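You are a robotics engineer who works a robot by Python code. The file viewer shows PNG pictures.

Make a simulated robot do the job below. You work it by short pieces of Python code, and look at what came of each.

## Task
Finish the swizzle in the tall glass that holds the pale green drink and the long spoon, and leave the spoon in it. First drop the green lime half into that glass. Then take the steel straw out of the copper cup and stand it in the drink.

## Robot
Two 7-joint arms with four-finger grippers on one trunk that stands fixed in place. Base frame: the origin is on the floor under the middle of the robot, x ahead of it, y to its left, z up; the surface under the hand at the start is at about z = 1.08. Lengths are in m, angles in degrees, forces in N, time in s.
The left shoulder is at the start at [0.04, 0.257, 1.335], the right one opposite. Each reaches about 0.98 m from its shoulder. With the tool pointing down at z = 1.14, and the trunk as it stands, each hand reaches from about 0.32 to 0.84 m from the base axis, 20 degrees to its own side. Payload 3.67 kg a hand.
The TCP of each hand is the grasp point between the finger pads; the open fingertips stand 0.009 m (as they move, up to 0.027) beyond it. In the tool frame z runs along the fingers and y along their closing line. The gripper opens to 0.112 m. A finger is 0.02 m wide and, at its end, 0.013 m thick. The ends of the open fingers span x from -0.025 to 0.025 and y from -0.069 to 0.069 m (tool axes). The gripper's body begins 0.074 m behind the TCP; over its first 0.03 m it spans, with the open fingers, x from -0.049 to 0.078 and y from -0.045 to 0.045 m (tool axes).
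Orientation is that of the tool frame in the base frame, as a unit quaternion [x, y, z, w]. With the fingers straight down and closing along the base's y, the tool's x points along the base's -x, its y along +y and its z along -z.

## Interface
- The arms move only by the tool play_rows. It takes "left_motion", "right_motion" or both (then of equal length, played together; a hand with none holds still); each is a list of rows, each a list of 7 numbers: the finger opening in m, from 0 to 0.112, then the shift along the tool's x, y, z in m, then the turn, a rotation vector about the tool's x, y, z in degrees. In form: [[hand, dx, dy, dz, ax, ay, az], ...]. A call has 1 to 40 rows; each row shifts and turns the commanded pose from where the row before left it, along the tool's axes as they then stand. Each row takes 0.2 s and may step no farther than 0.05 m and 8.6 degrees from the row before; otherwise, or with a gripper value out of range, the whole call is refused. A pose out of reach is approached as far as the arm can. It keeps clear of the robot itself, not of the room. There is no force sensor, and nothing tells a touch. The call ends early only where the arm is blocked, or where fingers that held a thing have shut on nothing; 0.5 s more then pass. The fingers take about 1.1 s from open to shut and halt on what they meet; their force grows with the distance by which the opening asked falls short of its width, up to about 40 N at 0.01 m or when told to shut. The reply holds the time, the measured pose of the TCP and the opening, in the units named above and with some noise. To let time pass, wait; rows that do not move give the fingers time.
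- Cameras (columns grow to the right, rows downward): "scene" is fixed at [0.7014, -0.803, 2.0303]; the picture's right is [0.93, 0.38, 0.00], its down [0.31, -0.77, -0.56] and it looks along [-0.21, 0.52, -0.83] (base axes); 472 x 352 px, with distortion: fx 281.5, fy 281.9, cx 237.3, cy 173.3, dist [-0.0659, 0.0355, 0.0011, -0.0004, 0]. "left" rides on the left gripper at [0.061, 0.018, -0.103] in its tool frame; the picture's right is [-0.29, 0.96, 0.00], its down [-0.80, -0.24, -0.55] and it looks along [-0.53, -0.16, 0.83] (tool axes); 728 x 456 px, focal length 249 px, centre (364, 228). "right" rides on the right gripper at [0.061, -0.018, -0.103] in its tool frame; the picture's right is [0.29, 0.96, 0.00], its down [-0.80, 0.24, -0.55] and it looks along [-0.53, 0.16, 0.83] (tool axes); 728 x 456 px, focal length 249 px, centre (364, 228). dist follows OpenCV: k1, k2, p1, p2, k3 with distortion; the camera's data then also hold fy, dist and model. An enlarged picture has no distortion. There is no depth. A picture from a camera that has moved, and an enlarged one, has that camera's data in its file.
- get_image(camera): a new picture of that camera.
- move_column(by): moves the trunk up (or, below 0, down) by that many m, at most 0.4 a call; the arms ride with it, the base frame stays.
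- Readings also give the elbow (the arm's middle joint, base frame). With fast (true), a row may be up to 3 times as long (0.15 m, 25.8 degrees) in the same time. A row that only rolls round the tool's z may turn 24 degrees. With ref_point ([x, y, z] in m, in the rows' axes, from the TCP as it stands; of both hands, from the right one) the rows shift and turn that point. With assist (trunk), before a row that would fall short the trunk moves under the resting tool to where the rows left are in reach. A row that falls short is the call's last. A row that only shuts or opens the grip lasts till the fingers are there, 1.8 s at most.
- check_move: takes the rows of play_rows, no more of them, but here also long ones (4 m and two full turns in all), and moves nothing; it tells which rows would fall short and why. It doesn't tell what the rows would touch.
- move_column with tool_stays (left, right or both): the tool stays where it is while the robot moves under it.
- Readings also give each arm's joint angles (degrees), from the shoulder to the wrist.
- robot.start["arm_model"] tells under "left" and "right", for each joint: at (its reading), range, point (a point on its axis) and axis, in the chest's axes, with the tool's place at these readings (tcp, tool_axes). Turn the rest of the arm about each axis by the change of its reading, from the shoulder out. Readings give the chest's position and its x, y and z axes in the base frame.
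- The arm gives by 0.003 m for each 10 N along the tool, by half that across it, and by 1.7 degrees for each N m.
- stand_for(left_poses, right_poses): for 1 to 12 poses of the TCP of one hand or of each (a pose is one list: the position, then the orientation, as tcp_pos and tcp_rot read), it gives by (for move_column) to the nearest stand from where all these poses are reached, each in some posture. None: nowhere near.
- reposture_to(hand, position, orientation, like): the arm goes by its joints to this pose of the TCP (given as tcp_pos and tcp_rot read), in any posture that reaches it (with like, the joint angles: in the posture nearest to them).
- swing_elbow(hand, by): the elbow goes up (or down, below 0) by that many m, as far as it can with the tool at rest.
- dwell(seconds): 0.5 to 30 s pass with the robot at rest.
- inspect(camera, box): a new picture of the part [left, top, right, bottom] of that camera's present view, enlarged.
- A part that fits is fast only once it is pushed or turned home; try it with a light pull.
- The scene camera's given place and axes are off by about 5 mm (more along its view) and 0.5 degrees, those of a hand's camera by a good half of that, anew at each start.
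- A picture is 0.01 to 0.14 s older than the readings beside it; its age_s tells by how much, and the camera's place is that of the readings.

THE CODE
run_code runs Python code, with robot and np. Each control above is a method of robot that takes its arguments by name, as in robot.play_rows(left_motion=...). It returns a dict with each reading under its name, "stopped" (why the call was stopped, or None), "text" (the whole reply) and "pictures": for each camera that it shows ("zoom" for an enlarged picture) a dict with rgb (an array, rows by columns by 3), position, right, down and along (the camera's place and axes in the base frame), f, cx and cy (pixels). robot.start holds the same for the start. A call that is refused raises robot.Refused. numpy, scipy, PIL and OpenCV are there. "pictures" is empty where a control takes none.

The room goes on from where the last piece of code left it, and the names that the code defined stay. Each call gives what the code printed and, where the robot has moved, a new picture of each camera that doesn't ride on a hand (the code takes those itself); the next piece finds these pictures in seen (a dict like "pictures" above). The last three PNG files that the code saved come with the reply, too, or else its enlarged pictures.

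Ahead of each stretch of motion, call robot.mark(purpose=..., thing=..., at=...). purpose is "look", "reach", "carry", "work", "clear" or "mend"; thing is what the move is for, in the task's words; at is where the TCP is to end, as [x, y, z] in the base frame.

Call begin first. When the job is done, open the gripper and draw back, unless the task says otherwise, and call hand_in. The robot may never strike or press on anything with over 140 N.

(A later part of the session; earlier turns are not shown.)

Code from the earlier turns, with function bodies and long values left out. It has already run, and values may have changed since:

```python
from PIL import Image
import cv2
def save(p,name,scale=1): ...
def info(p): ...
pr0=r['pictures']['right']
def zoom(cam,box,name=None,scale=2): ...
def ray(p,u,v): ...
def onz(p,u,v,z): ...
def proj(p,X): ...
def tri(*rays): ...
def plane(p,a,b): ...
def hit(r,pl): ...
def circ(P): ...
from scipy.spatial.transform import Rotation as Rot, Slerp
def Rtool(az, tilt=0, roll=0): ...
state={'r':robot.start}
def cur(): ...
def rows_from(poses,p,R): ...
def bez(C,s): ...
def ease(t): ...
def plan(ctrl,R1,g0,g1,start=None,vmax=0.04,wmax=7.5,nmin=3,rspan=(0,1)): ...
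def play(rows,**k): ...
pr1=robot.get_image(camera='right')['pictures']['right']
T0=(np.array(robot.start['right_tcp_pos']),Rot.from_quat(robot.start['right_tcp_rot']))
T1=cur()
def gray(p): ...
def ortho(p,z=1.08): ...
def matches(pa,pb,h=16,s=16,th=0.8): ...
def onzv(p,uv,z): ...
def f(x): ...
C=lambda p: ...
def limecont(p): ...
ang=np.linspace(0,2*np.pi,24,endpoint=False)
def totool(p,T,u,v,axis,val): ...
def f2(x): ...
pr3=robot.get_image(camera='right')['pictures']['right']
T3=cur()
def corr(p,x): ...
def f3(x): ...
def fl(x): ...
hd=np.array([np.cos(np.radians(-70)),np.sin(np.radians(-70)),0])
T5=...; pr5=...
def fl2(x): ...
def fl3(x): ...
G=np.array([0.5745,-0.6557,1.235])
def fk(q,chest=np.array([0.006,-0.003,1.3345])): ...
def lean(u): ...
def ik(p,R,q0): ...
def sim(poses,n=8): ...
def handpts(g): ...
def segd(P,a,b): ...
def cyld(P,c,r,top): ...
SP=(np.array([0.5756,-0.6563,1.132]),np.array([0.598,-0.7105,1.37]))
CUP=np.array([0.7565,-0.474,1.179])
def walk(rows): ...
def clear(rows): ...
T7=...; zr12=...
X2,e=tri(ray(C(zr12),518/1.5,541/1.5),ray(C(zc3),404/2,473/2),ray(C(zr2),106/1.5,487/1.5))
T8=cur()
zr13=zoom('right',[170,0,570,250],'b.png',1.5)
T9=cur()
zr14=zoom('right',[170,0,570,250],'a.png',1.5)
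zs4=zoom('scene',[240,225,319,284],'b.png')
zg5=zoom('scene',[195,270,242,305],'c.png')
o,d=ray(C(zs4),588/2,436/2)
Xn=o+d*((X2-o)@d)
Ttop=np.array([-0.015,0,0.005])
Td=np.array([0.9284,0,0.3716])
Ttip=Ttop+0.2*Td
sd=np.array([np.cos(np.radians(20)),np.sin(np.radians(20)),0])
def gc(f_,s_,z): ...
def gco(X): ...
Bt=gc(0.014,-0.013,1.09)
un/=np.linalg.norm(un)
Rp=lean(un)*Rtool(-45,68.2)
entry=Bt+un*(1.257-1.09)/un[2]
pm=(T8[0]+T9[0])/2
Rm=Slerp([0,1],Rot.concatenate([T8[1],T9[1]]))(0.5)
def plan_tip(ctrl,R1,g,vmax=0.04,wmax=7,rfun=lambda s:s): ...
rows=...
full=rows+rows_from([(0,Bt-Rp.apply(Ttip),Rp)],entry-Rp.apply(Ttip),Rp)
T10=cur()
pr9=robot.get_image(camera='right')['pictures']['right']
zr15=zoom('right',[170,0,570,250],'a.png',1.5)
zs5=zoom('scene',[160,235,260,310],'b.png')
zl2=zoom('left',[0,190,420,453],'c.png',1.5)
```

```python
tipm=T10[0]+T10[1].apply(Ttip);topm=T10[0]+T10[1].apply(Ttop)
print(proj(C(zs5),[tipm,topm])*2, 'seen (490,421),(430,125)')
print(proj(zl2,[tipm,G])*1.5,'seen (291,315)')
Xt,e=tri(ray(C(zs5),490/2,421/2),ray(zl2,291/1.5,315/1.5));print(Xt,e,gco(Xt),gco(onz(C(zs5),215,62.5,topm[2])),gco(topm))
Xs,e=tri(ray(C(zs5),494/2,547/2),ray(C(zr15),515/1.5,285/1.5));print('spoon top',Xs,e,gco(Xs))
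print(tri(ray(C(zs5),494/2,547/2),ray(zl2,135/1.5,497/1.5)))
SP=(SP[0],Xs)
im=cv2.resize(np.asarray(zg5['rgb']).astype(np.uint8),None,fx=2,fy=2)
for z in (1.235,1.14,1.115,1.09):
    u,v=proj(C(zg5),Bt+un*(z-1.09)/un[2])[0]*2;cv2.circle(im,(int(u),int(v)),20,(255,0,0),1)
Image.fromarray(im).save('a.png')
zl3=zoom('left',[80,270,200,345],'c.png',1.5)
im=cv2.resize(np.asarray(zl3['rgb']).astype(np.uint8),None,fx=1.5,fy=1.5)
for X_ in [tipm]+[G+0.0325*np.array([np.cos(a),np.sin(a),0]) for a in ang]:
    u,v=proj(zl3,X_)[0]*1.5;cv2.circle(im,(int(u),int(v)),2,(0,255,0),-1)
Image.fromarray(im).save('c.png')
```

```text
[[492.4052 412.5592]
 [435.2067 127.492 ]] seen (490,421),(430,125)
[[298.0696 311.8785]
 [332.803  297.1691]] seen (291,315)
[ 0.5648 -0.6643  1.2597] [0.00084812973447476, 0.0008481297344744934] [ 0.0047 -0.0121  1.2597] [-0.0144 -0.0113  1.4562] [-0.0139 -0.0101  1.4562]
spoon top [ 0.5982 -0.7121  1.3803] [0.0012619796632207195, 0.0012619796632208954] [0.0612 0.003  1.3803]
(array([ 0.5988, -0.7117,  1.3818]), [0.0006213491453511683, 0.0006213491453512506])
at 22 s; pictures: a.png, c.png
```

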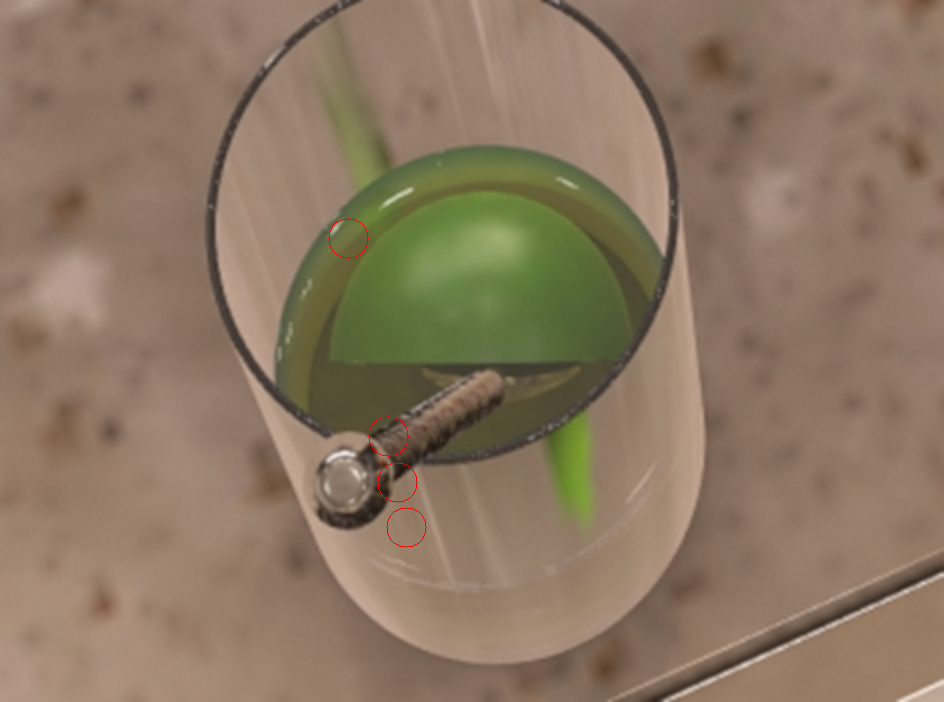

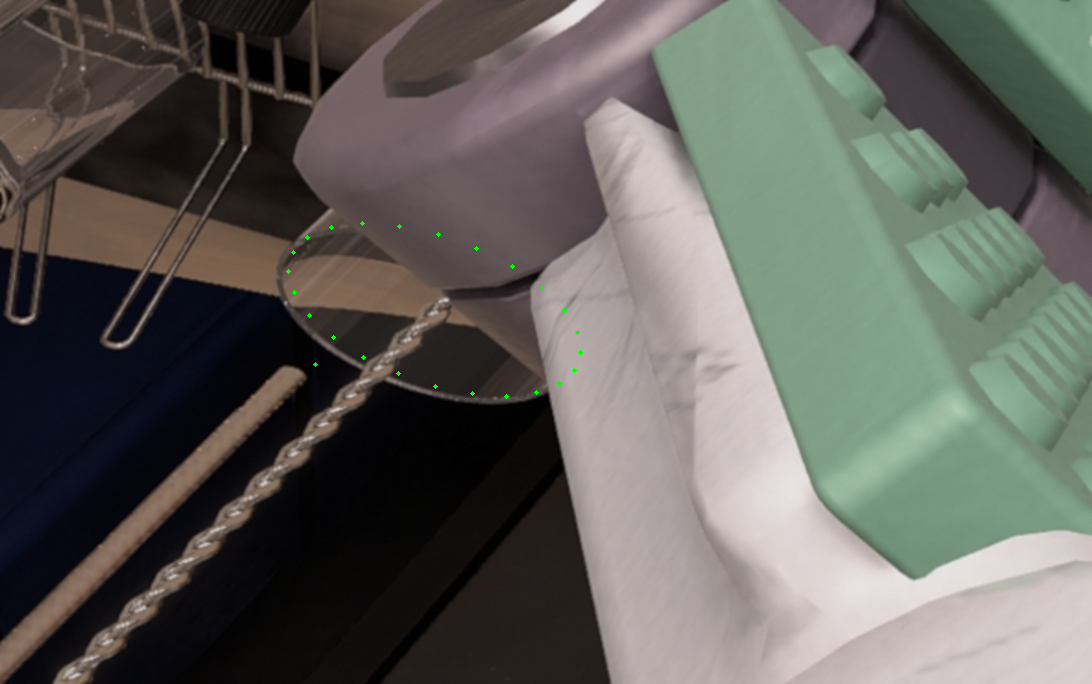

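```python
p,R=cur()
tgt=p+0.0105*hd-0.001*sd+[0,0,-0.1655]
rows=plan([tgt],R,0,0,vmax=0.022);print(clear(rows).min(0))
robot.mark(purpose='carry',thing='steel straw',at=tgt.tolist())
r=play(rows);T11=cur();print('tip',gco(T11[0]+T11[1].apply(Ttip)))
zr16=zoom('right',[170,0,570,250],'a.png',1.5);zr16['kind']='hand'
zg6=zoom('scene',[180,255,259,314],'b.png');zg6['kind']='scene'
zl4=zoom('left',[20,240,220,365],'c.png',1.5)
```

```text
[0.0084 0.0177 0.2193 0.1931]
clock: 25.0
left_tcp_pos: [0.3513, -0.0242, 1.5109]
left_tcp_rot: [0.0, 1.0, 0.0, -0.001]
left_grip_width: 0.1119
left_joint angles: [126.0, 17.2, -70.6, 90.8, -51.3, 115.1, -91.4]
left_elbow: [0.3146, 0.3308, 1.5455]
right_tcp_pos: [0.5553, -0.6503, 1.2784]
right_tcp_rot: [0.299, 0.75, -0.24, 0.539]
right_grip_width: 0.006
right_joint angles: [113.1, 99.2, -109.0, 119.4, -160.3, 69.3, -104.9]
right_elbow: [0.0184, -0.6093, 1.3145]
right joints allow a turn about the tool's z of: [280.0, -70.0]
trunk travel left (down, up): [-0.455, 0.059]
chest position: [0.0057, -0.0025, 1.3339]
chest axes: [[1.0, 0.0, -0.0034], [0.0, 1.0, 0.0022], [0.0034, -0.0022, 1.0]]
tip [ 0.0128 -0.0126  1.0918]
at 25 s; pictures: scene, a.png, b.png, c.png
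```

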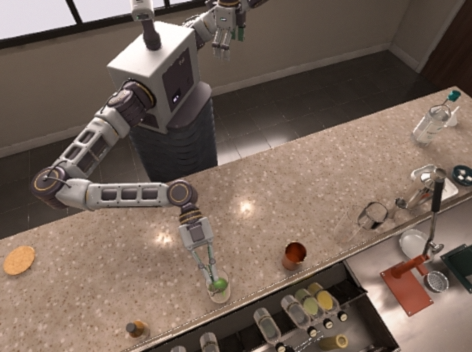

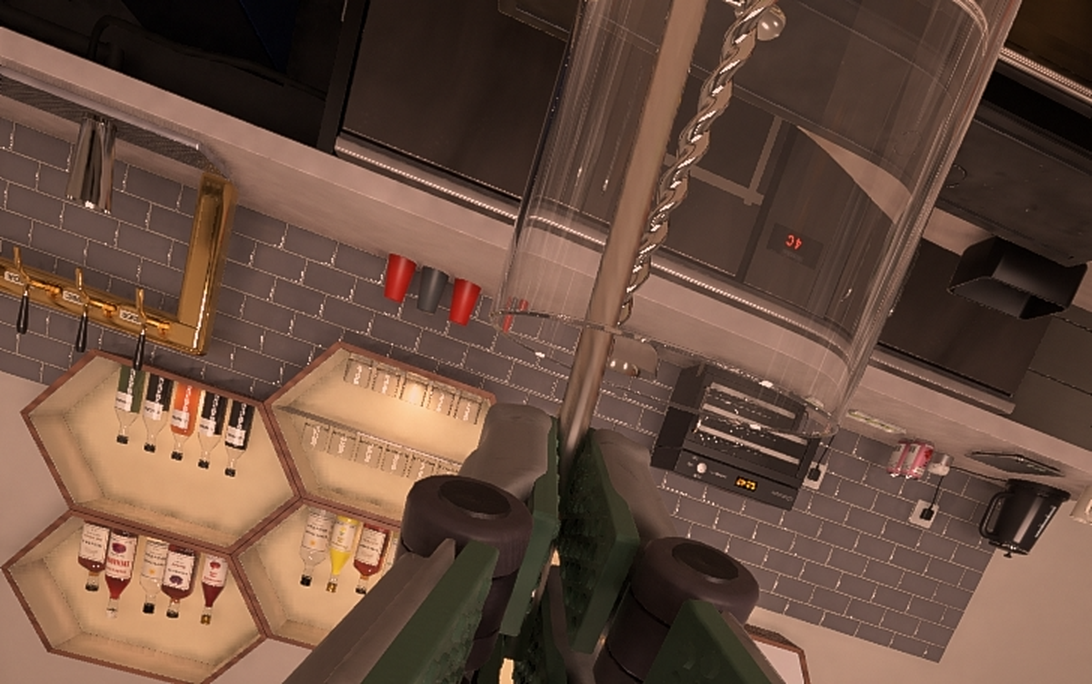

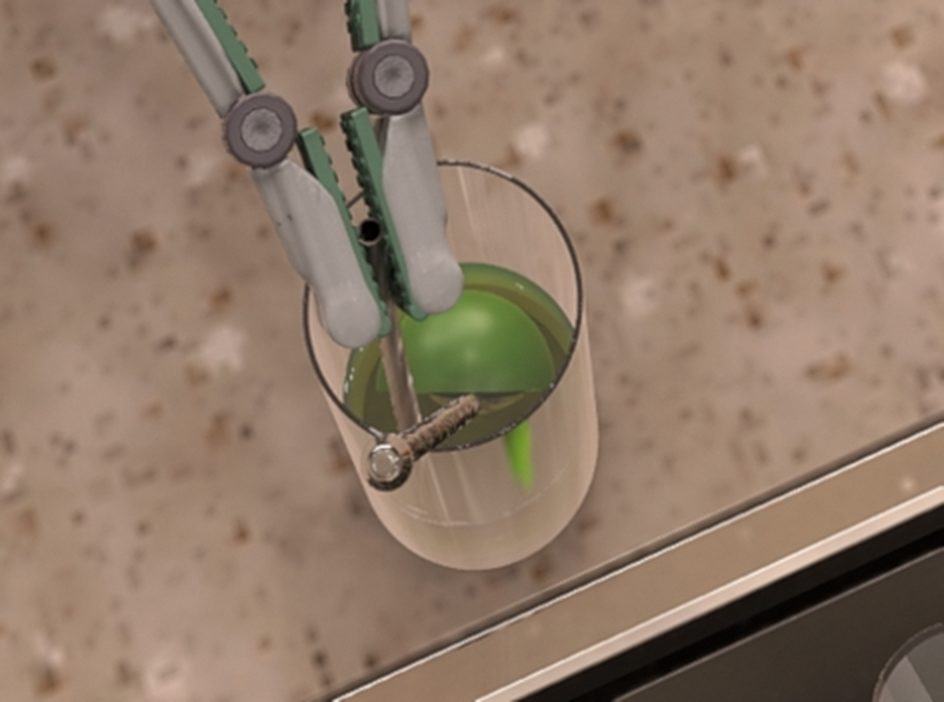

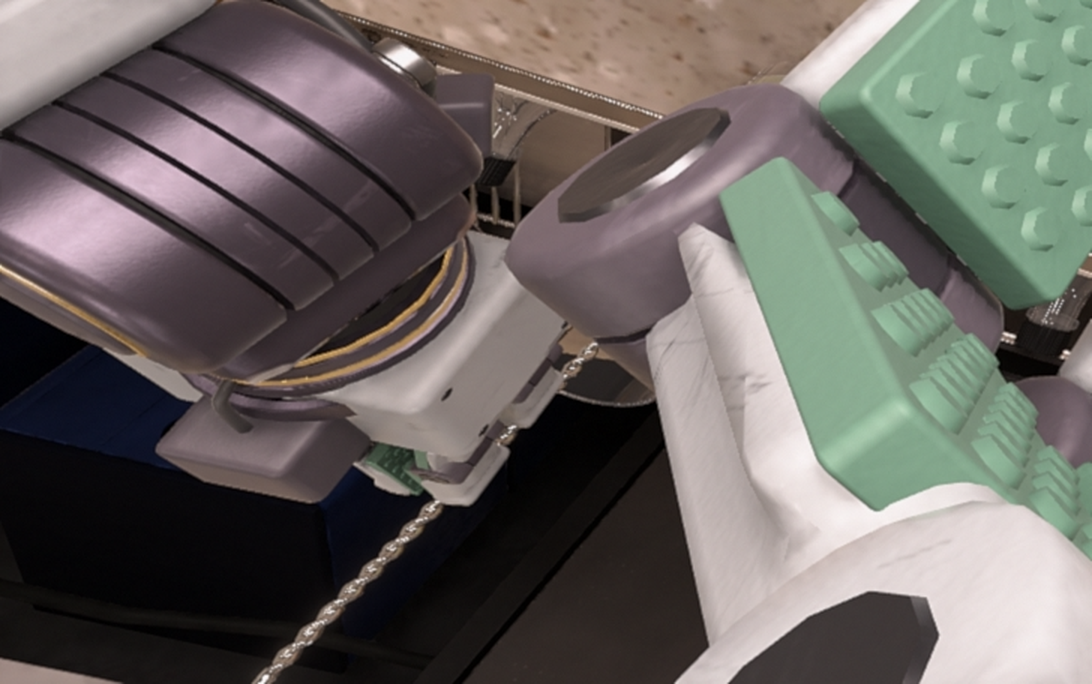

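```python
robot.mark(purpose='clear',thing='steel straw',at=cur()[0].tolist())
r=play([[0.07,0,0,0,0,0,0]])
zr17=zoom('right',[120,0,620,313],'a.png',1.5);zr17['kind']='hand'
zg7=zoom('scene',[180,255,259,314],'b.png');zg7['kind']='scene'
```

```text
clock: 26.0
left_tcp_pos: [0.3514, -0.0242, 1.5108]
left_tcp_rot: [0.0, 1.0, 0.0, -0.001]
left_grip_width: 0.1119
left_joint angles: [126.0, 17.2, -70.6, 90.7, -51.3, 115.1, -91.4]
left_elbow: [0.3146, 0.3308, 1.5455]
right_tcp_pos: [0.5557, -0.6494, 1.2801]
right_tcp_rot: [0.299, 0.752, -0.239, 0.537]
right_grip_width: 0.0698
right_joint angles: [113.1, 99.1, -108.9, 119.4, -160.0, 69.4, -105.0]
right_elbow: [0.0197, -0.6074, 1.3176]
right joints allow a turn about the tool's z of: [280.0, -70.0]
trunk travel left (down, up): [-0.455, 0.059]
chest position: [0.0058, -0.0025, 1.3339]
chest axes: [[1.0, 0.0, -0.0035], [0.0, 1.0, 0.0022], [0.0035, -0.0022, 1.0]]
at 26 s; pictures: scene, a.png, b.png
```

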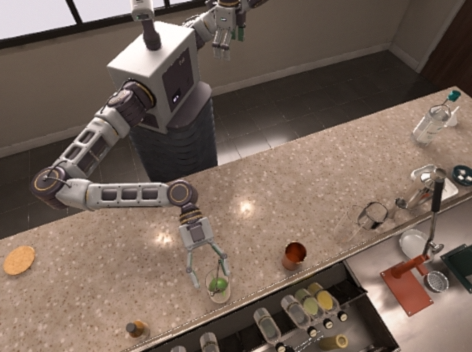

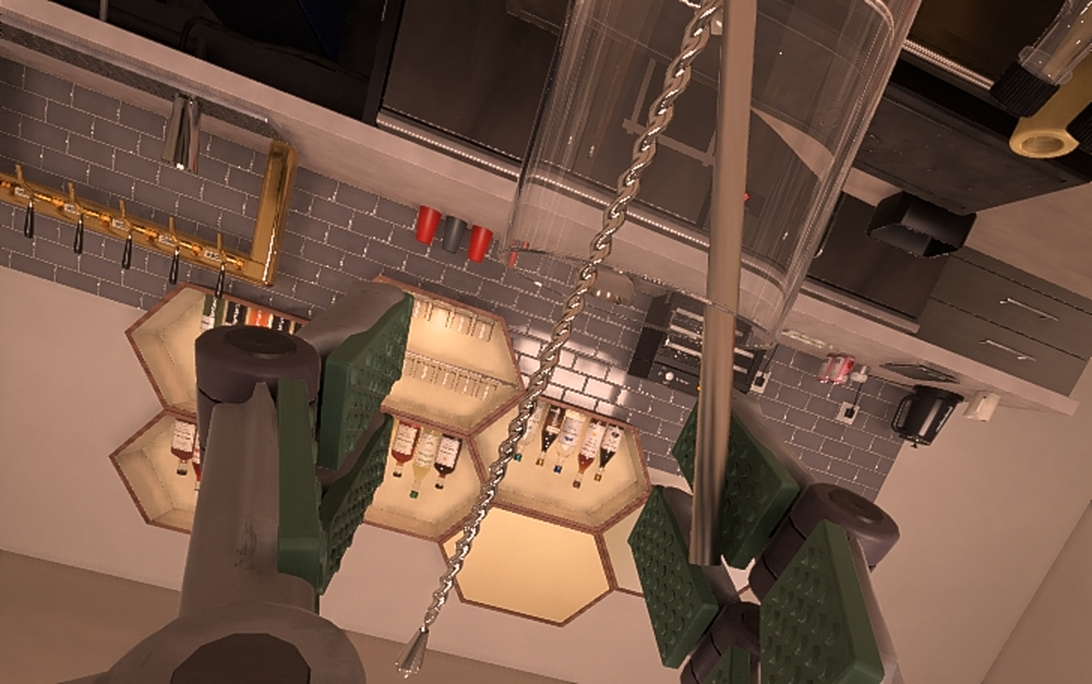

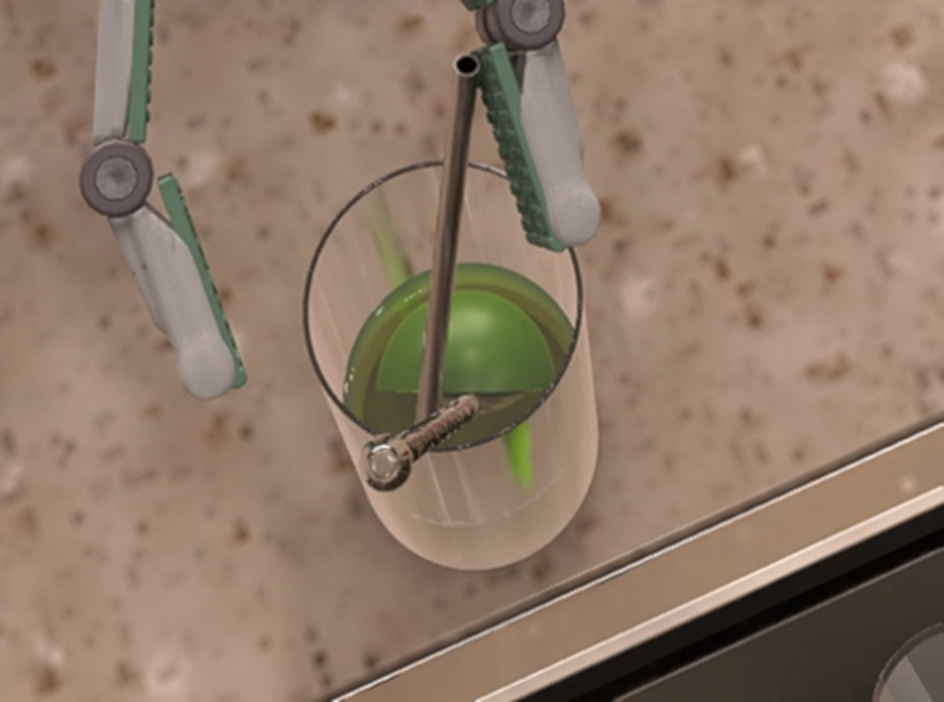

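```python
p,R=cur()
tgt=p+R.apply([0,0.018,-0.11])+[0,0,0.06]
rows=plan([p+R.apply([0,0.018,-0.025])+[0,0,0.03],tgt],Rtool(-45,64),0.112,0.112,vmax=0.03,rspan=(0.2,1))
print(clear(rows)[:,:2].T)
chk=robot.check_move(right_motion=rows)['text'];print(chk)
if 'every row' in chk:
    robot.mark(purpose='clear',thing='steel straw',at=tgt.tolist())
    r=play(rows)
    save(robot.get_image(camera='right')['pictures']['right'],'a.png',1.5)
    zg8=zoom('scene',[180,250,266,314],'b.png');zg8['kind']='scene'
    zs6=zoom('scene',[190,215,330,320],'c.png')
```

```text
[[0.0181 0.0276 0.0429 0.0618 0.0832 0.1063 0.1251 0.1327]
 [0.0503 0.0511 0.0573 0.0713 0.092  0.1145 0.1327 0.1401]]
every row is in reach
clock: 28.0
left_tcp_pos: [0.3512, -0.0243, 1.5108]
left_tcp_rot: [0.0, 1.0, 0.0, -0.001]
left_grip_width: 0.1119
left_joint angles: [126.0, 17.2, -70.6, 90.7, -51.3, 115.1, -91.4]
left_elbow: [0.3134, 0.3309, 1.5464]
right_tcp_pos: [0.4934, -0.5636, 1.3714]
right_tcp_rot: [0.323, 0.783, -0.202, 0.491]
right_grip_width: 0.1115
right_joint angles: [125.0, 98.2, -100.5, 130.8, -140.0, 90.8, -113.2]
right_elbow: [0.0256, -0.6112, 1.3207]
right joints allow a turn about the tool's z of: [290.0, -60.0]
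trunk travel left (down, up): [-0.455, 0.059]
chest position: [0.0055, -0.0021, 1.334]
chest axes: [[1.0, 0.0, -0.0032], [0.0, 1.0, 0.002], [0.0032, -0.002, 1.0]]
at 28 s; pictures: scene, a.png, b.png, c.png
```

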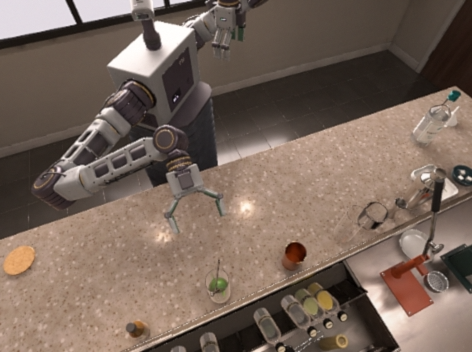

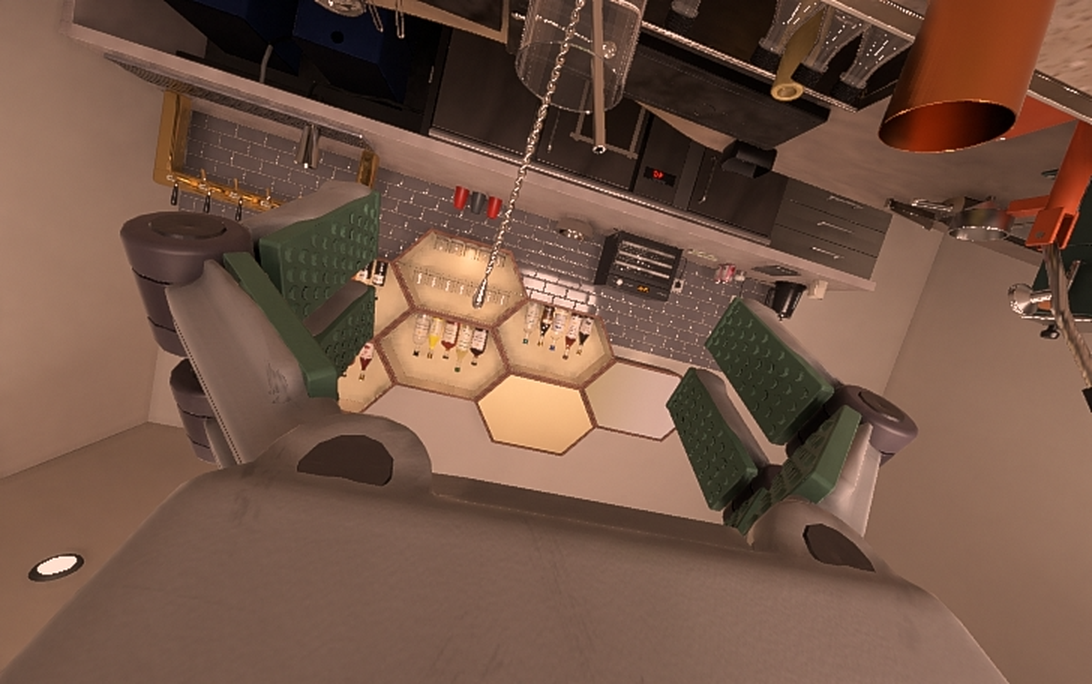

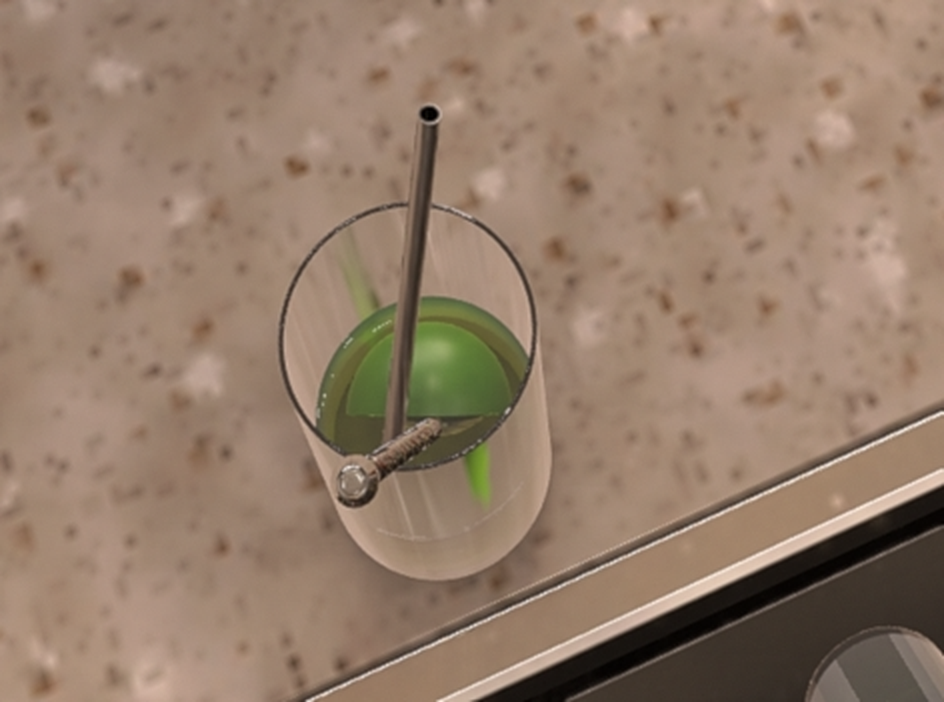

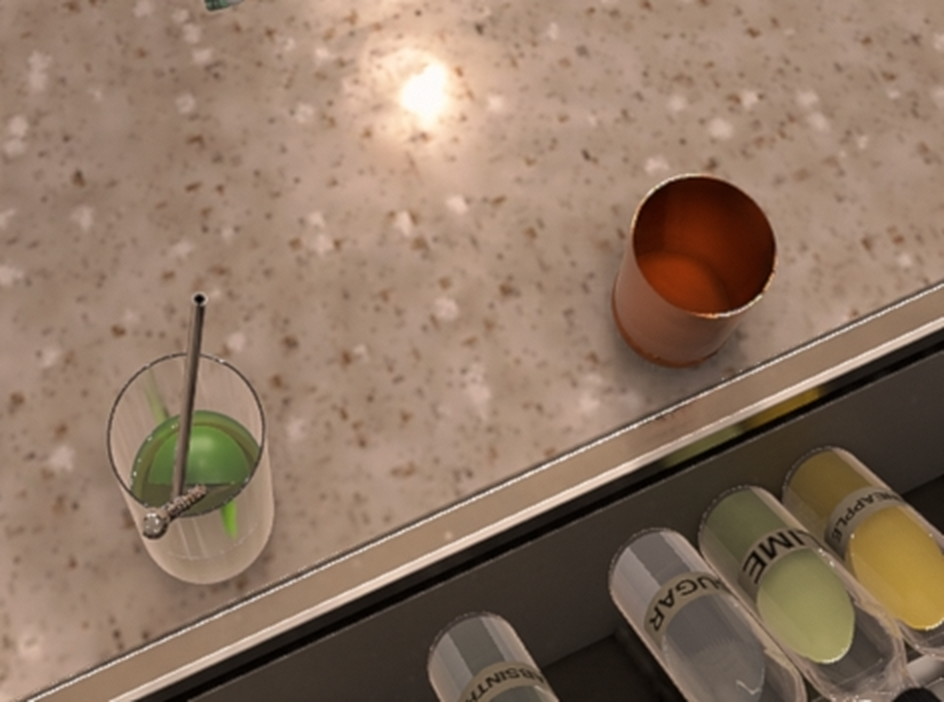

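Request:
hand_in()

```text
Handed in.
```

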